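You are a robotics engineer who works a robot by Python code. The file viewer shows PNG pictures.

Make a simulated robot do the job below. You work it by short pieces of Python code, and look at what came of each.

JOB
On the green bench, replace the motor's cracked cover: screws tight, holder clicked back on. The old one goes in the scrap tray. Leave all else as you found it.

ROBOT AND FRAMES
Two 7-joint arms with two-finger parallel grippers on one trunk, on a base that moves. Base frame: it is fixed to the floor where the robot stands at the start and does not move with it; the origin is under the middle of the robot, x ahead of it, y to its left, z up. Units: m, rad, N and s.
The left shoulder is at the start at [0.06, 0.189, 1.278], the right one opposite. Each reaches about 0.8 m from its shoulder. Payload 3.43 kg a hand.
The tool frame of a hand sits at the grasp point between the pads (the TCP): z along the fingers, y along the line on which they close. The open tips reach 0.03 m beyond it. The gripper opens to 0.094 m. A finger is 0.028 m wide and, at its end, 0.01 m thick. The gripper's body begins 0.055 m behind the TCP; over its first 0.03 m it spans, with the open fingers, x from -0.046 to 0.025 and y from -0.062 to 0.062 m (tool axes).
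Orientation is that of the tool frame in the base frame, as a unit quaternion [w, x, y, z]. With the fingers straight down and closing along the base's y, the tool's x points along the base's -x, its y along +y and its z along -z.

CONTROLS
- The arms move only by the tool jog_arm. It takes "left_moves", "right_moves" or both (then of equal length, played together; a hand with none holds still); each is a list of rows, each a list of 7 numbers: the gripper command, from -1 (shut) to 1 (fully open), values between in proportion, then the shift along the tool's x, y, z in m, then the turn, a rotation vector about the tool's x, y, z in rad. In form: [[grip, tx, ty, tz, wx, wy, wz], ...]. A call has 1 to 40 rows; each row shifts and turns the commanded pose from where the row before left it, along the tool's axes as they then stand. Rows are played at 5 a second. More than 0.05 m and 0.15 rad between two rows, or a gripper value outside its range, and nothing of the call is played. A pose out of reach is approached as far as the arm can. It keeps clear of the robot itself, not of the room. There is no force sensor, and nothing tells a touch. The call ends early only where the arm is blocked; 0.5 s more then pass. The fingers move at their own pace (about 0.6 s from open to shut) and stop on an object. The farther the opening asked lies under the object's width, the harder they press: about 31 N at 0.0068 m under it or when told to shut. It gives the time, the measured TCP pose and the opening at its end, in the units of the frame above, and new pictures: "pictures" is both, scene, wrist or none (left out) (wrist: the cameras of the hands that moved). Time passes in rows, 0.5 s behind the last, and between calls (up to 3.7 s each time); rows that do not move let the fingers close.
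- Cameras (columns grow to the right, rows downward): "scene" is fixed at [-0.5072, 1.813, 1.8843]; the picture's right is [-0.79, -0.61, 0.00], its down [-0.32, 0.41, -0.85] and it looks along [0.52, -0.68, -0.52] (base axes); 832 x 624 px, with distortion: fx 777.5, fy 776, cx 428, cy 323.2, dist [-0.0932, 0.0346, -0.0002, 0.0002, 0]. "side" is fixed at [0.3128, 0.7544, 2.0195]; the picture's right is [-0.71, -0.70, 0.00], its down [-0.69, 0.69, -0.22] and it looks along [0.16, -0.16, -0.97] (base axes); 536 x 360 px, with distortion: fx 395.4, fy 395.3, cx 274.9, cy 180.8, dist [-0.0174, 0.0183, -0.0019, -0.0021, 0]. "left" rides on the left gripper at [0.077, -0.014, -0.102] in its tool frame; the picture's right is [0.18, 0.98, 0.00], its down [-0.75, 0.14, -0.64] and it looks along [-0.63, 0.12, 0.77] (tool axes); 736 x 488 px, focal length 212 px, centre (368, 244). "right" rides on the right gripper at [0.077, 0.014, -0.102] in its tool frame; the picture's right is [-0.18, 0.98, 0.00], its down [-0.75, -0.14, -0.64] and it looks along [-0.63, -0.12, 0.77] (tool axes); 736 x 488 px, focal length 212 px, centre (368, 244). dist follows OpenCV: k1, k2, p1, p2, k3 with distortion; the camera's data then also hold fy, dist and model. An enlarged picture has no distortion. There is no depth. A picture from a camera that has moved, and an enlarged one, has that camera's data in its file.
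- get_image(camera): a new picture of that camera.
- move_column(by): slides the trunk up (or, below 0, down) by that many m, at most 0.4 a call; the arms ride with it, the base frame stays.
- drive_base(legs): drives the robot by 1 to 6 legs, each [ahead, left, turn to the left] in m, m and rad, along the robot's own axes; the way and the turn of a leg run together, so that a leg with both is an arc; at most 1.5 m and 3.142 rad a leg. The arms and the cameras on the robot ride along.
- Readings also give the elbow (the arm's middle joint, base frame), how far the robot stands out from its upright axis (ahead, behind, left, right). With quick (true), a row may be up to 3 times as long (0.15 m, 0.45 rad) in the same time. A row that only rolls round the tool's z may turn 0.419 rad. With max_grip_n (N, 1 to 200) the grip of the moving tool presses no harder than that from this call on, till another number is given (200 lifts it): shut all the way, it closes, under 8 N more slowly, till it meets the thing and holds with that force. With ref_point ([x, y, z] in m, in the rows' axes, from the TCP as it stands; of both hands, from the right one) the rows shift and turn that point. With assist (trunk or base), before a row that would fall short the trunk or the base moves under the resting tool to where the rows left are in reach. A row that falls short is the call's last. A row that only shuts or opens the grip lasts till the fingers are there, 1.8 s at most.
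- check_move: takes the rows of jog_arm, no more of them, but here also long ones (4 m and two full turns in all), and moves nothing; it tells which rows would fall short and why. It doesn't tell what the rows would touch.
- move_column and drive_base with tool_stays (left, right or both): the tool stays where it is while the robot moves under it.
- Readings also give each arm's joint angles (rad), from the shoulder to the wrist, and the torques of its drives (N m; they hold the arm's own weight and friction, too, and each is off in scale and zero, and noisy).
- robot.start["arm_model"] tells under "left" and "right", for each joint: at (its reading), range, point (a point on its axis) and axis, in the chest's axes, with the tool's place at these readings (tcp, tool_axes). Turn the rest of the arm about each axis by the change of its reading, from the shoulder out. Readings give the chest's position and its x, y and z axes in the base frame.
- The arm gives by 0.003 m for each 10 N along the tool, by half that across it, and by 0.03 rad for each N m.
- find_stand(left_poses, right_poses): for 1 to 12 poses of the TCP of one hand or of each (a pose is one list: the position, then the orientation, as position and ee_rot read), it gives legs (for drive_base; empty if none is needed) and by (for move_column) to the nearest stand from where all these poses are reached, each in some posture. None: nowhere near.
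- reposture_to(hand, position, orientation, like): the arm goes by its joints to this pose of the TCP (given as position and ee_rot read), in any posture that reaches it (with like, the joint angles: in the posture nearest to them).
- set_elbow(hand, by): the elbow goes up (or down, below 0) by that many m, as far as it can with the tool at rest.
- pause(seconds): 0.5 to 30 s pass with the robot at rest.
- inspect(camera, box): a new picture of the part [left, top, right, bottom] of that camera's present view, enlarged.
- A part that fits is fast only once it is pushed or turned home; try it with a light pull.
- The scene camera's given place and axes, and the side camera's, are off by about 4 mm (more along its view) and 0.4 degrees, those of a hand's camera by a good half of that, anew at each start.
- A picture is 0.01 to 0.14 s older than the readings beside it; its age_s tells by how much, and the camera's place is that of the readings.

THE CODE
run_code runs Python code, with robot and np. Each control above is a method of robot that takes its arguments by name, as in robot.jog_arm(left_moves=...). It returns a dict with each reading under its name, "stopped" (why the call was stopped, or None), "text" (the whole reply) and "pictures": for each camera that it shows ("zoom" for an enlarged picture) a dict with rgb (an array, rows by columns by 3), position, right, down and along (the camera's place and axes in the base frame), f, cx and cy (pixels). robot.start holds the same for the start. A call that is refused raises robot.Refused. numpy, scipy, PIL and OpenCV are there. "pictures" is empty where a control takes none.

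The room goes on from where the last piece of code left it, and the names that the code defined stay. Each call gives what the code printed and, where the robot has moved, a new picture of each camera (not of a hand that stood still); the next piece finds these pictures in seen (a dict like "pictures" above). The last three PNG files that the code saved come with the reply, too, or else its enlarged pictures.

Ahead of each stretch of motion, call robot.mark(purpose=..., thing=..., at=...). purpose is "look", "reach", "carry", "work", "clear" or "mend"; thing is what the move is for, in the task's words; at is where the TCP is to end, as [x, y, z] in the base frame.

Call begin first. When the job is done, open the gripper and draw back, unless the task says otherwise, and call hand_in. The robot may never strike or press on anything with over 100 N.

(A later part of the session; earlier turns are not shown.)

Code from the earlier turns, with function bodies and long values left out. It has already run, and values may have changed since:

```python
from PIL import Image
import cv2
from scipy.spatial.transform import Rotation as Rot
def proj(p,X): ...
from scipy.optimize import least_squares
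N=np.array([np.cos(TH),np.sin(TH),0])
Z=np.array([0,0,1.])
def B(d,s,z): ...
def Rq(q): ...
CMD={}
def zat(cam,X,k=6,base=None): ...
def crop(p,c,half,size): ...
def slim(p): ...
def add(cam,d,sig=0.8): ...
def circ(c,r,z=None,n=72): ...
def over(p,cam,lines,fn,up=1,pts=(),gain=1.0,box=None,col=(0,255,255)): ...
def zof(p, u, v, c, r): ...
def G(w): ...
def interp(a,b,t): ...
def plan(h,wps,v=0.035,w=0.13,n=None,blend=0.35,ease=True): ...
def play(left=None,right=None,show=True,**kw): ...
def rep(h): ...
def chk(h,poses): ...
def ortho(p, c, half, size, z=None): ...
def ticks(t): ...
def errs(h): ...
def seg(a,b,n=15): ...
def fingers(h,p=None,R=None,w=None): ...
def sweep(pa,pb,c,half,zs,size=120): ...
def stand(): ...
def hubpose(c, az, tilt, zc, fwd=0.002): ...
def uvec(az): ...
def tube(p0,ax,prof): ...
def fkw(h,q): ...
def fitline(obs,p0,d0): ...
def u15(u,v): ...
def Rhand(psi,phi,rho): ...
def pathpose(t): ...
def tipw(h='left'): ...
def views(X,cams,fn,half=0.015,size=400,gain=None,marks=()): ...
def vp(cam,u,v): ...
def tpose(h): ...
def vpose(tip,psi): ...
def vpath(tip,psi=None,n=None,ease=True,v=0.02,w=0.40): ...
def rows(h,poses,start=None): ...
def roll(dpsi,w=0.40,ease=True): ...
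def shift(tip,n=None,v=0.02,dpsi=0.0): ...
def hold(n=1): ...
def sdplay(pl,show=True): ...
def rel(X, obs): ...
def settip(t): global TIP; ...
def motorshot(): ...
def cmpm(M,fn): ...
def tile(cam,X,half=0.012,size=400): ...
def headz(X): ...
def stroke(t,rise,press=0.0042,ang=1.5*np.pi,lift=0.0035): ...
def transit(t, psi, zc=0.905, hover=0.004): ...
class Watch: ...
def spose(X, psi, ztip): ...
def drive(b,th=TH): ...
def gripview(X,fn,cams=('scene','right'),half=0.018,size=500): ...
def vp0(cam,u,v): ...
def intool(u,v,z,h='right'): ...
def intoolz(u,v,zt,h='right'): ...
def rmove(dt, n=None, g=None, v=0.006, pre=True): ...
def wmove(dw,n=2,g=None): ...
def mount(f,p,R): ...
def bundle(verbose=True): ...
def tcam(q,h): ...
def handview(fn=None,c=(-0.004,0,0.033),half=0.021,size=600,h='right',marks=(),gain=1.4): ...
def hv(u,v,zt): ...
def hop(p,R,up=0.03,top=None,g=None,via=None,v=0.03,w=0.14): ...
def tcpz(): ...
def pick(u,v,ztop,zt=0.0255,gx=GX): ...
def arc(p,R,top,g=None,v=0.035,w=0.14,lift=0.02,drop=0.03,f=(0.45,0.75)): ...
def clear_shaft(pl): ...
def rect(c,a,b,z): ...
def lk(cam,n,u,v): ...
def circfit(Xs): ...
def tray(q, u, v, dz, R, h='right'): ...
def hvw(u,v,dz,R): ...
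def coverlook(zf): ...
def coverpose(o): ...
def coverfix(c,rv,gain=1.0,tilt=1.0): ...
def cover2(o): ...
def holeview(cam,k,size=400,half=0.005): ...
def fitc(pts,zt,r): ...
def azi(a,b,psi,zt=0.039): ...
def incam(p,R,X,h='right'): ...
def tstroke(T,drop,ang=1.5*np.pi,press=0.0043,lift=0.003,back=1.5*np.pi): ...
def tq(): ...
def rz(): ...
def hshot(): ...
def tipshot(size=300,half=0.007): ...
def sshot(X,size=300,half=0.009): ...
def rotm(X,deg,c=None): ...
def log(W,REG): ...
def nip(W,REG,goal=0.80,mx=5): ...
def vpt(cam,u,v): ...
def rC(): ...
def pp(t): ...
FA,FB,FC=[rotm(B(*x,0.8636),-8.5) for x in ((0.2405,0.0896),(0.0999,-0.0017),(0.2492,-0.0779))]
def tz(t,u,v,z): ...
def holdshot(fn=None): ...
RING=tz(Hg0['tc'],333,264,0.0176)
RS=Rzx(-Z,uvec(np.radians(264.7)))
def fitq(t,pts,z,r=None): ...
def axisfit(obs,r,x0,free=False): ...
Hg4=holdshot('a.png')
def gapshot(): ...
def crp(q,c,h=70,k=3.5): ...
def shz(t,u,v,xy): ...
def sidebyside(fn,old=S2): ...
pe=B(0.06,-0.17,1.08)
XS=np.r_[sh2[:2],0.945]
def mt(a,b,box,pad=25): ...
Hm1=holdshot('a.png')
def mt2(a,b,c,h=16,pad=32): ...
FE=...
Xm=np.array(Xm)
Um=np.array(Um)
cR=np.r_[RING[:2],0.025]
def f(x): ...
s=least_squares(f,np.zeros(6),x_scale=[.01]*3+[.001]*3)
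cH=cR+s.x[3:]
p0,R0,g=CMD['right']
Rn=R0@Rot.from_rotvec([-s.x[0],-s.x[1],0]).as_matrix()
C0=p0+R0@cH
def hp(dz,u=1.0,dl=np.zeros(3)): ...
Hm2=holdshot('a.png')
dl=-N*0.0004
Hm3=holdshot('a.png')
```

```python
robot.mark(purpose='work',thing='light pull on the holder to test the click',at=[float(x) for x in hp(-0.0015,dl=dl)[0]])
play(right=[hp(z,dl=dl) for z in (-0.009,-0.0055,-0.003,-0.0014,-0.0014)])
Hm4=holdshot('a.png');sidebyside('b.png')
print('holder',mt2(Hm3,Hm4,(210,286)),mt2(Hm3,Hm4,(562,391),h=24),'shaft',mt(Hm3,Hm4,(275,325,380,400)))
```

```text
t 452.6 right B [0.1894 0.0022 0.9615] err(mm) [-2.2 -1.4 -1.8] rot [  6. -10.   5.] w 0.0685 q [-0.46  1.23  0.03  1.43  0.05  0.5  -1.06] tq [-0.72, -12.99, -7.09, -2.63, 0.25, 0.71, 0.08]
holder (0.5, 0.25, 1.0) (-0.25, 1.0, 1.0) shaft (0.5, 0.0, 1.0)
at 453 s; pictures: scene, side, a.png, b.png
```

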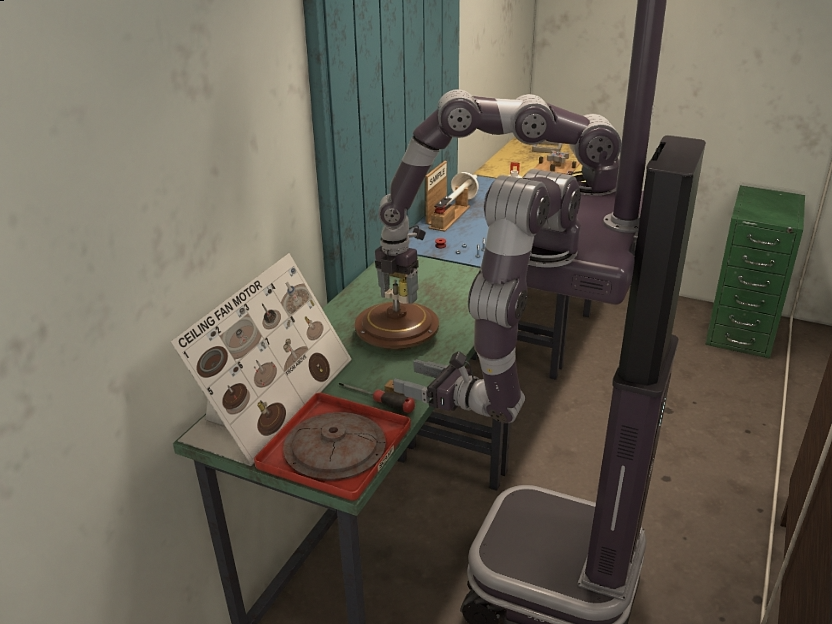

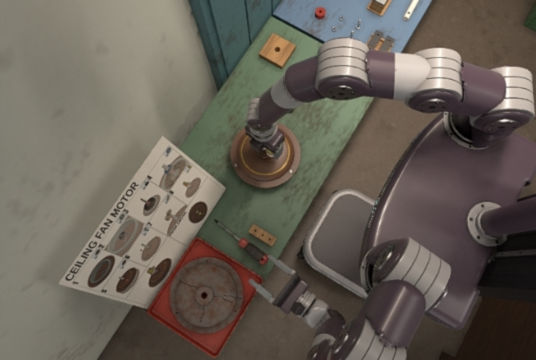

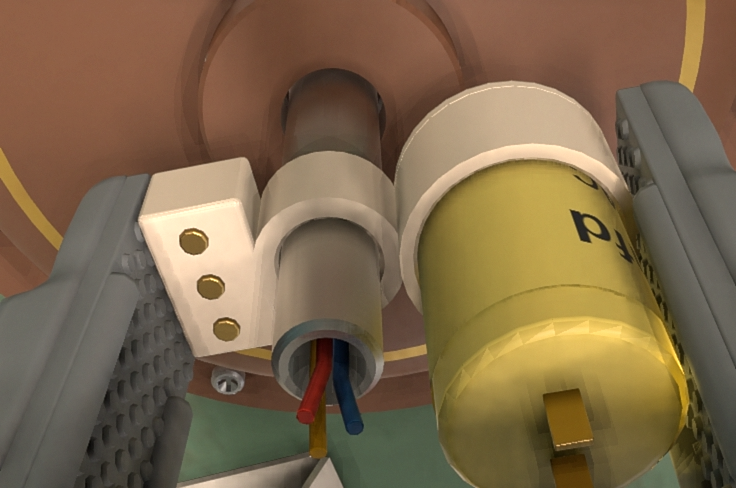

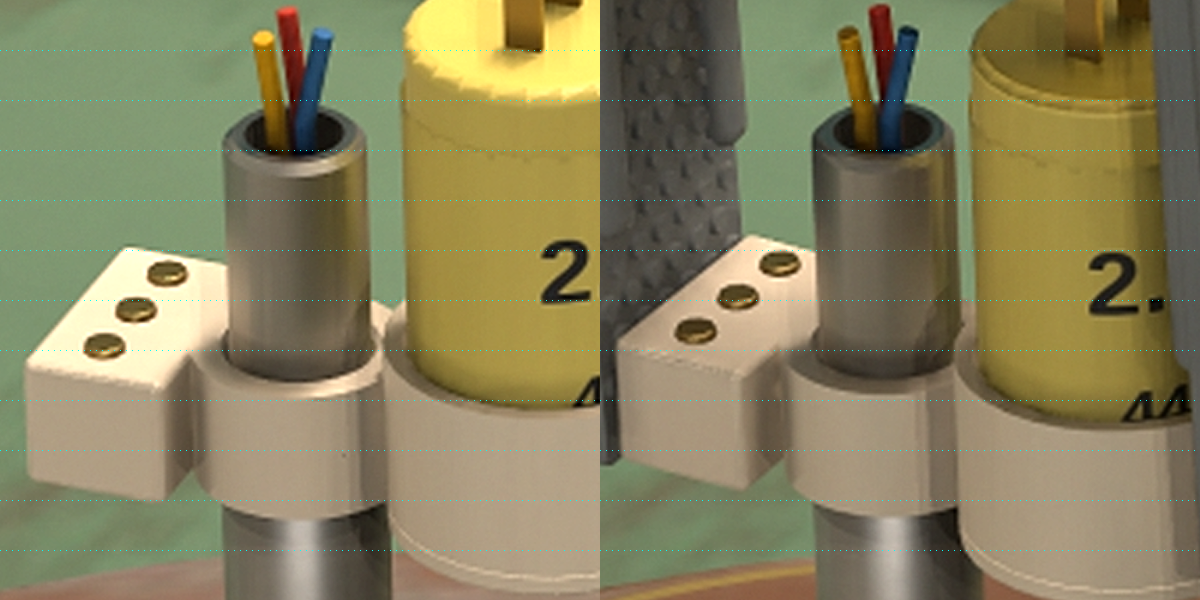

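```python
a=hp(-0.0045,dl=dl)
robot.mark(purpose='clear',thing='holder',at=[float(x) for x in a[0]])
play(right=[a,a])
sidebyside('c.png')
play(right=[[a[0],a[1],G(0.088)]])
Hm5=holdshot('a.png');sidebyside('b.png')
```

```text
t 453.2 right B [0.1894 0.0025 0.9615] err(mm) [-2.2 -1.1  1.3] rot [ 5. -9.  5.] w 0.0685 q [-0.46  1.23  0.03  1.42  0.05  0.5  -1.06] tq [-0.67, -10.99, -5.99, -2.73, 0.18, 0.53, 0.18]
t 453.9 right B [0.1892 0.0025 0.9605] err(mm) [-2.4 -1.1  0.3] rot [4. 5. 5.] w 0.0882 q [-0.46  1.24  0.03  1.41  0.06  0.51 -1.08] tq [0.13, -12.65, -7.74, -3.86, 0.1, 0.13, 0.14]
at 454 s; pictures: scene, right, side, c.png, a.png, b.png
```

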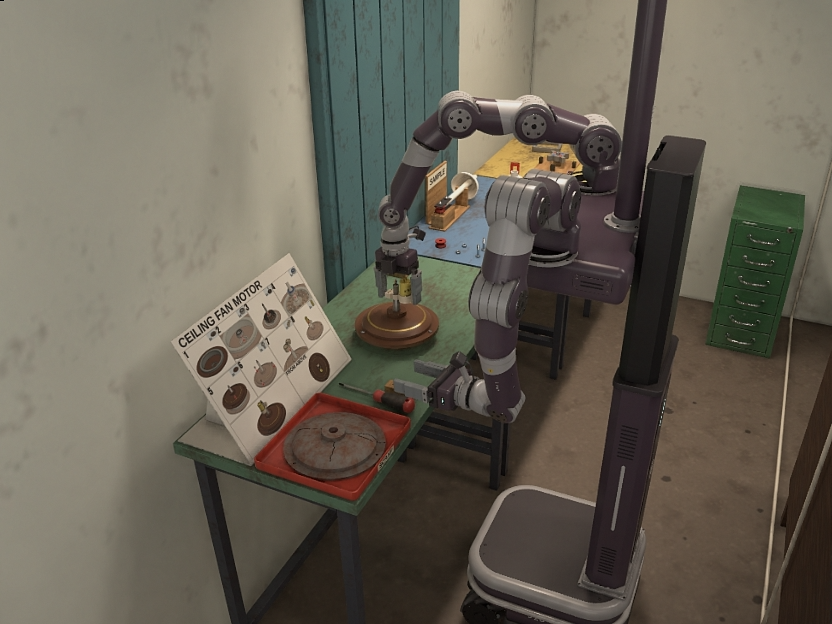

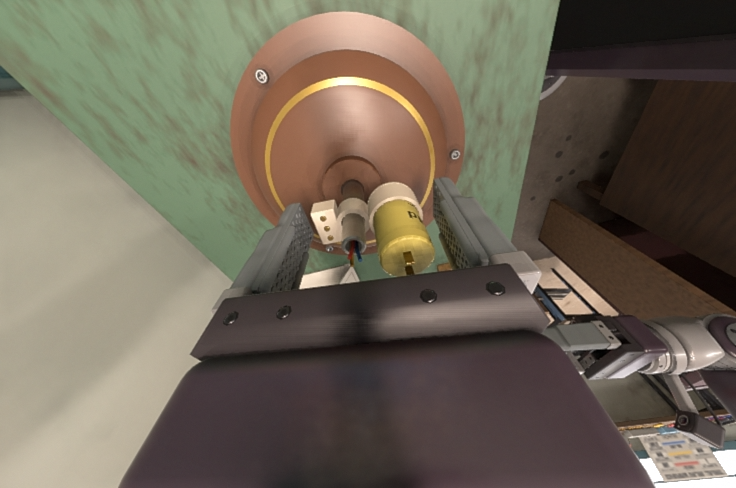

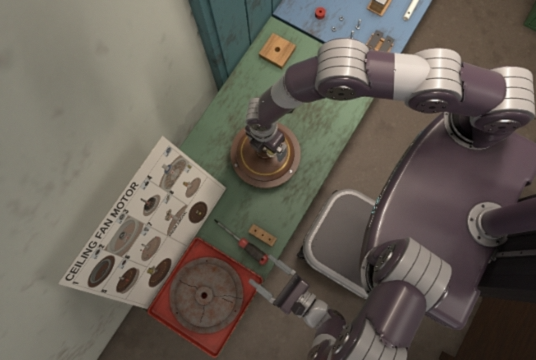

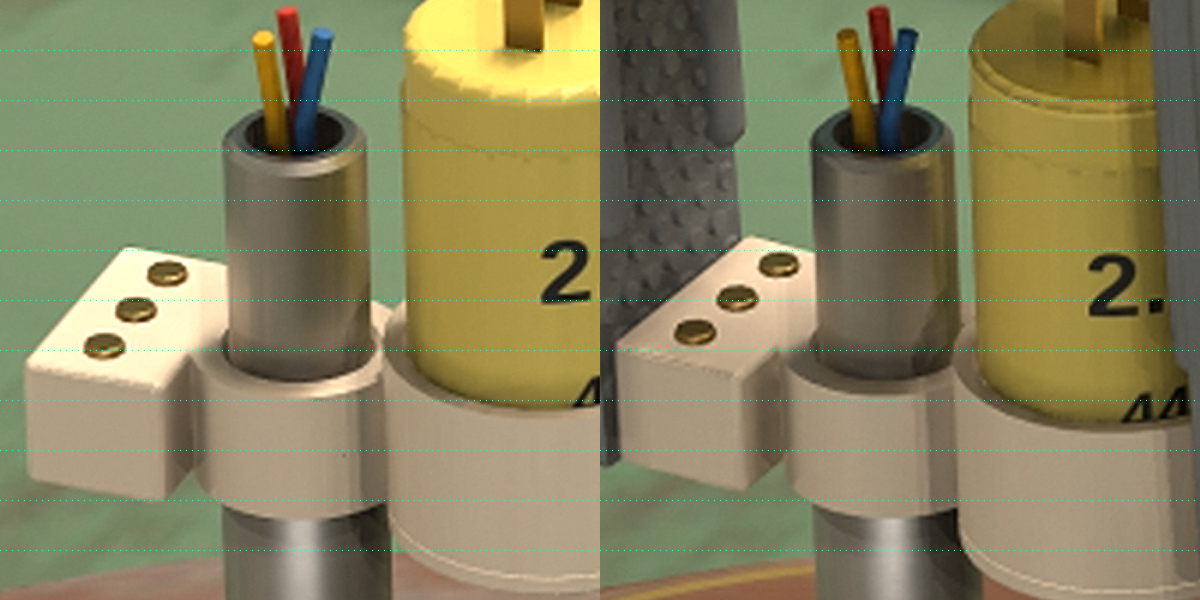

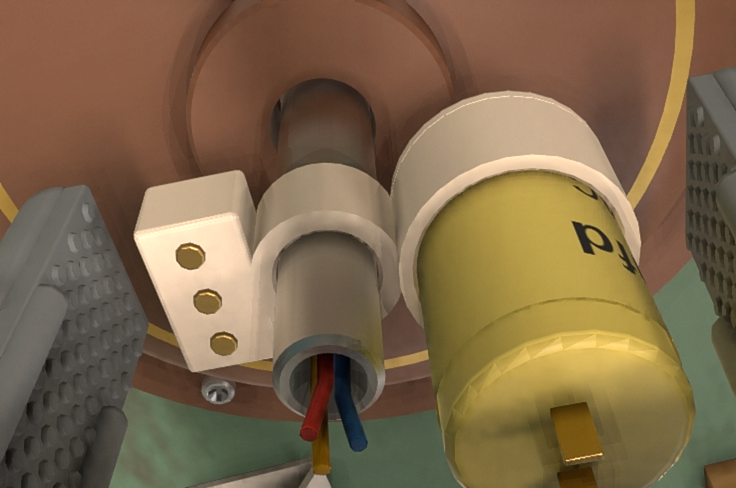

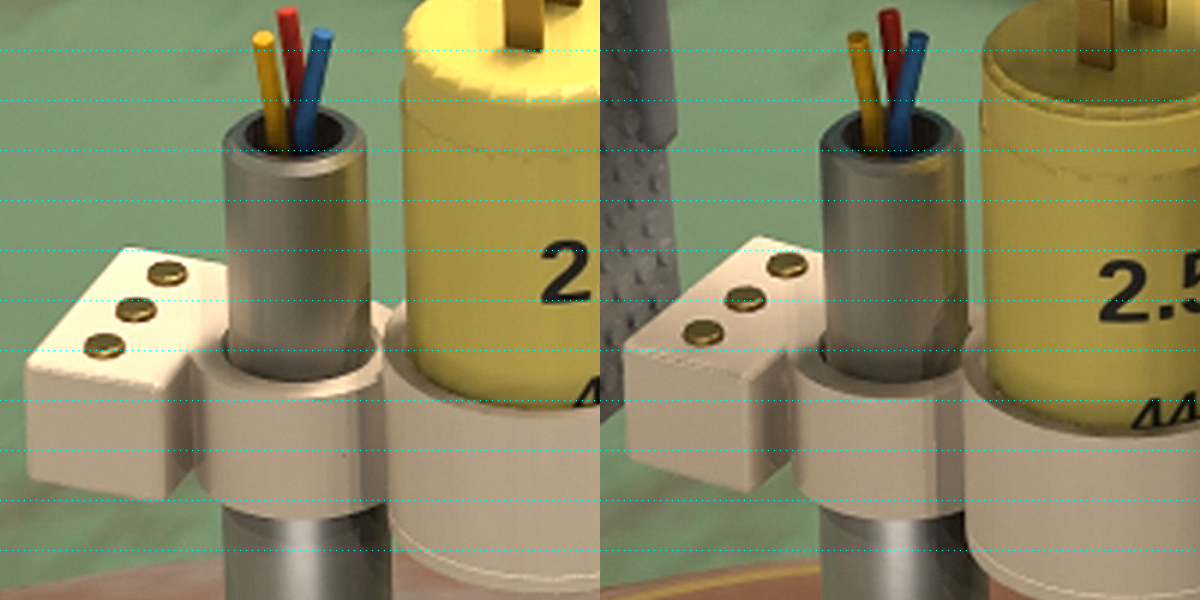

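```python
p1=CMD['right'][0]
pl2=plan('right',[(p1+Z*0.11,None,None),(pe,RS,1.0)],v=0.03,blend=0.3)
chk('right',pl2)
robot.mark(purpose='clear',thing='holder',at=[float(x) for x in pe])
play(right=pl2)
sidebyside('a.png')
views(XS,['scene','left'],'b.png',size=600,half=0.035)
q=zat('scene',B(0.17,0.16,0.87),k=2.2);Image.fromarray(np.clip(q['rgb']*1.35,0,255).astype(np.uint8)).save('c.png')
```

```text
every row is in reach
t 456.8 right B [ 0.0579 -0.1728  1.0812] err(mm) [-2.1 -2.8  1.2] rot [ 0. -3.  5.] w 0.0923 q [-0.12  0.51  0.27  2.26  0.02  0.09 -1.38] tq [0.47, -7.94, -4.9, -2.09, 0.09, 0.08, 0.12]
at 457 s; pictures: scene, right, side, a.png, b.png, c.png
```

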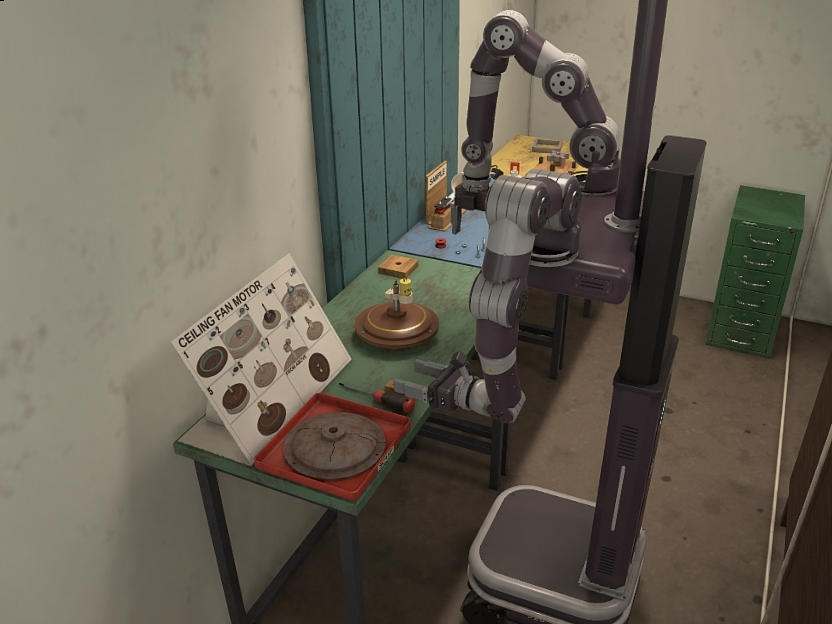

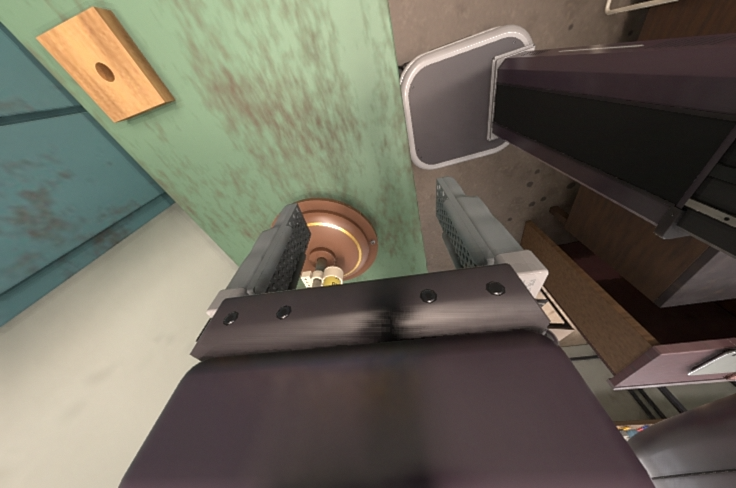

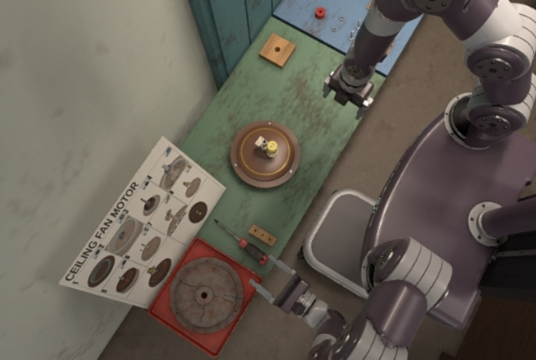

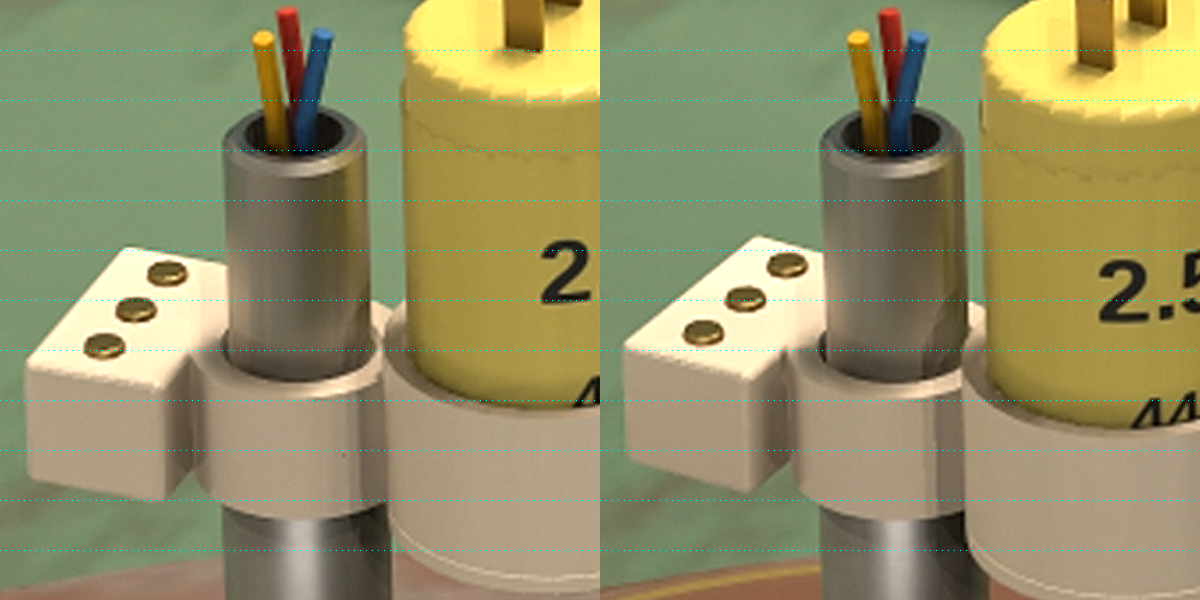

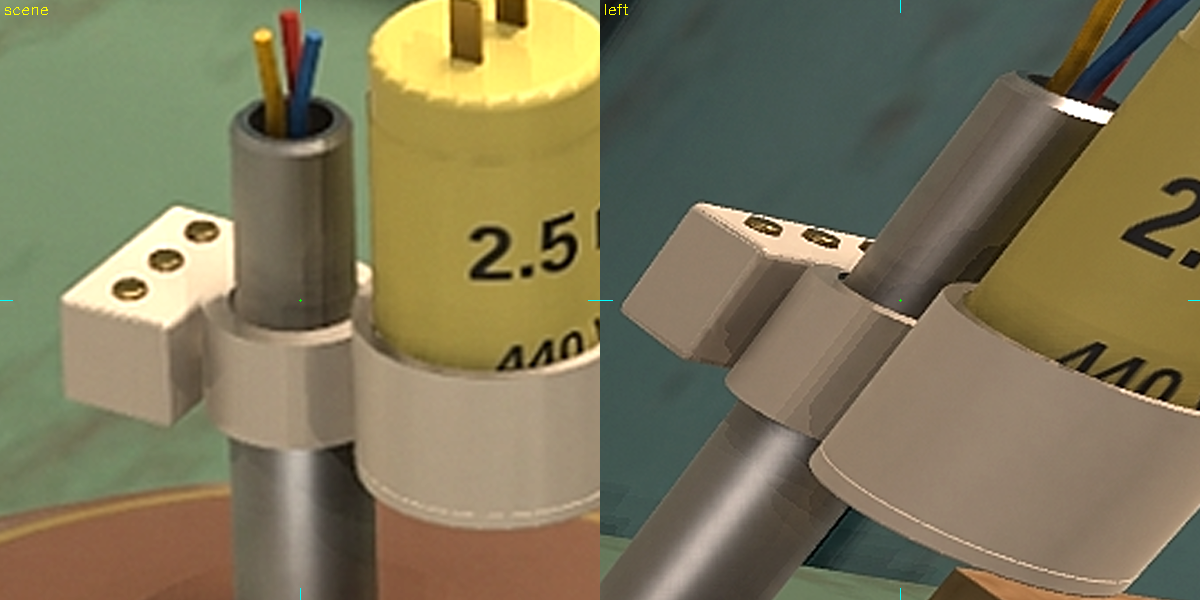

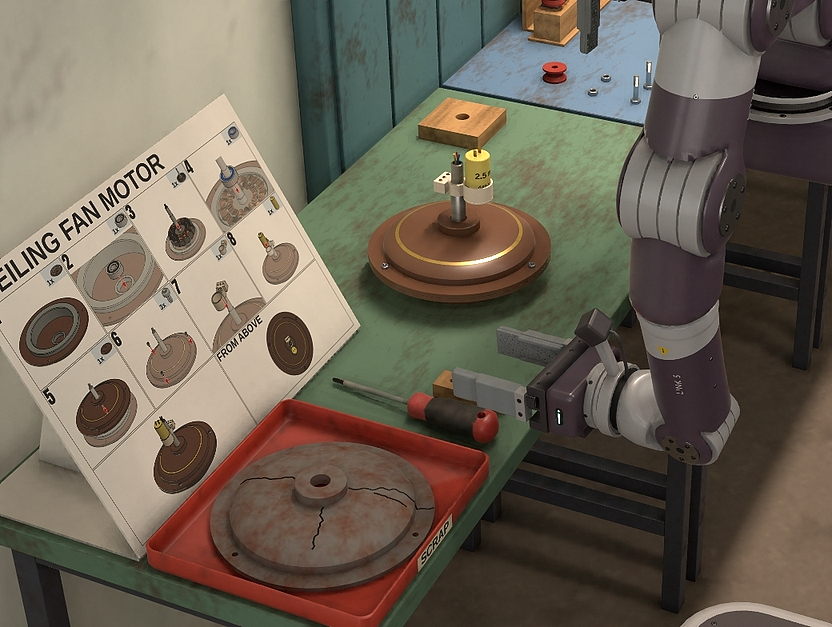

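```python
out=[]
for cam,box,k in (('side',(40,10,380,360),1.8),('scene',(160,150,520,520),1.7)):
    a=robot.start['pictures'][cam]['rgb'];b=robot.get_image(camera=cam)['pictures'][cam]['rgb'];x0,y0,x1,y1=box
    im=np.hstack([cv2.resize(x[y0:y1,x0:x1],None,fx=k,fy=k,interpolation=cv2.INTER_CUBIC) for x in (a,b)])
    Image.fromarray(np.clip(im*1.25,0,255).astype(np.uint8)).save(cam+'_cmp.png')
im=np.hstack([views(FA,['scene'],None,size=330,half=0.012),views(FB,['scene'],None,size=330,half=0.012),views(FC,['side'],None,size=330,half=0.012)]);Image.fromarray(im).save('a.png')
```

```text
at 457 s; pictures: side_cmp.png, scene_cmp.png, a.png
```

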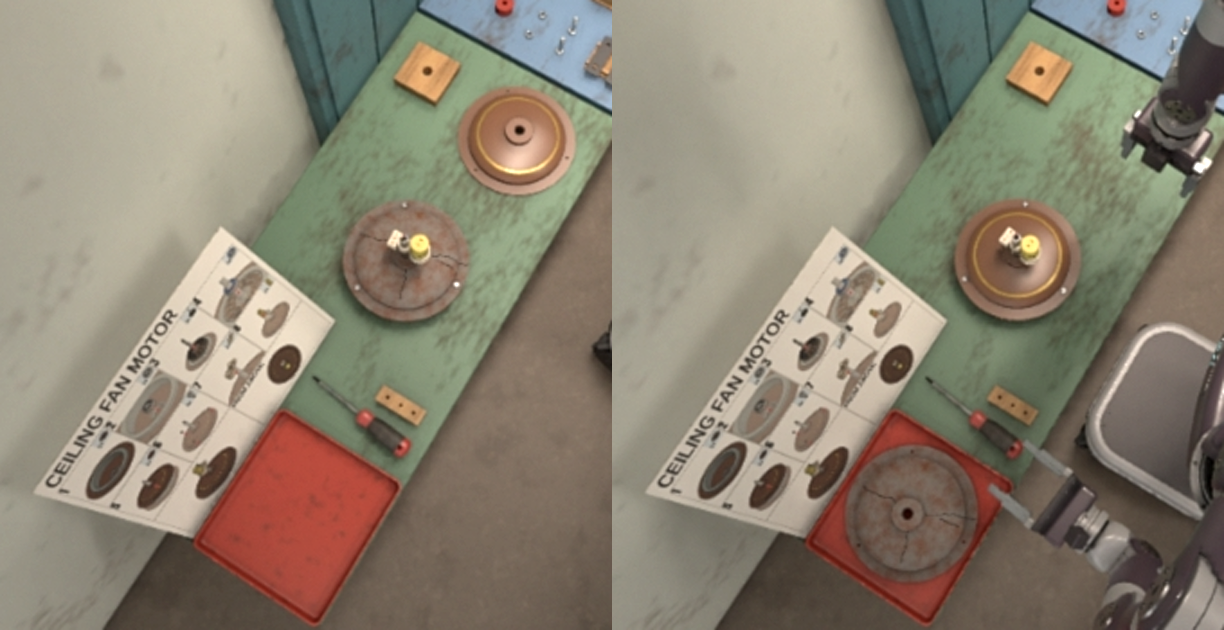

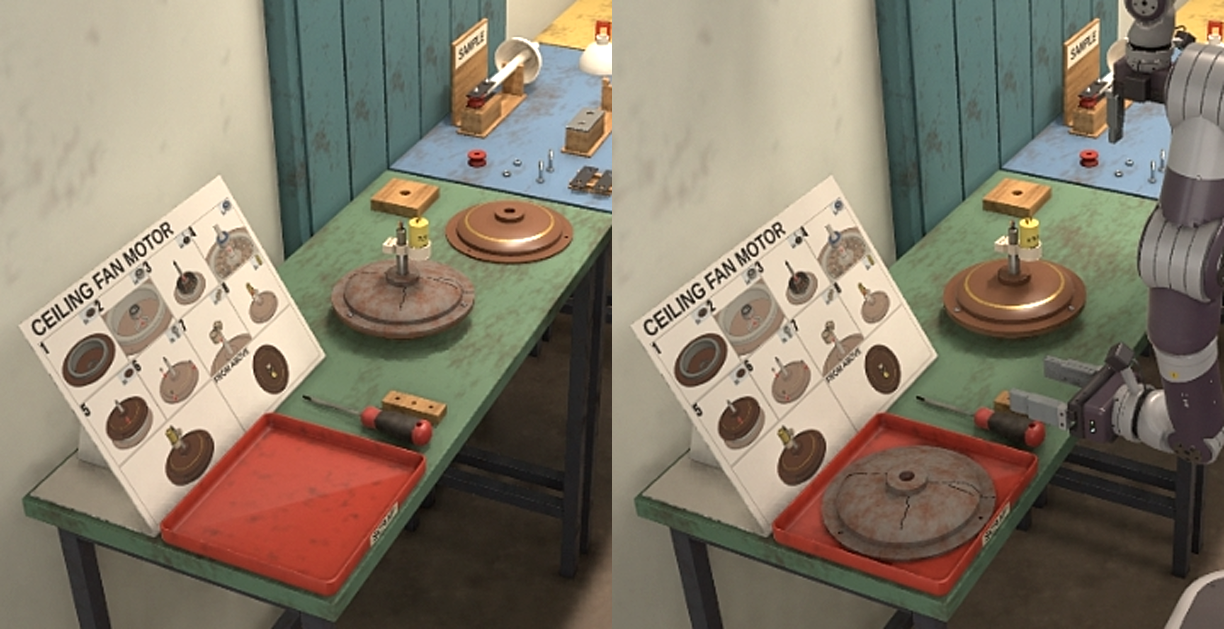

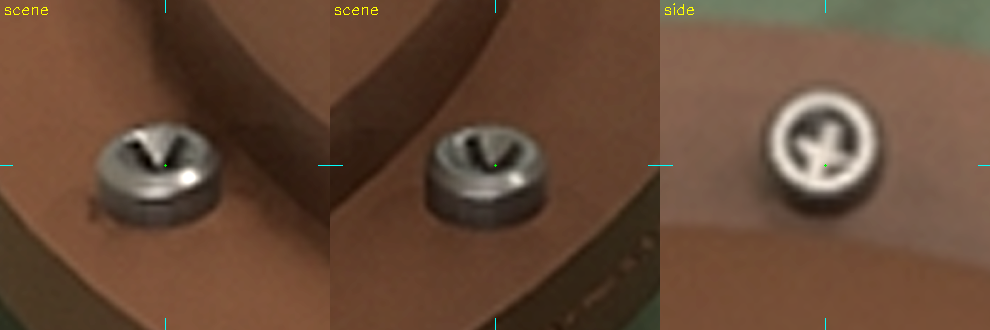

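Request:
hand_in()

```text
Handed in.
```

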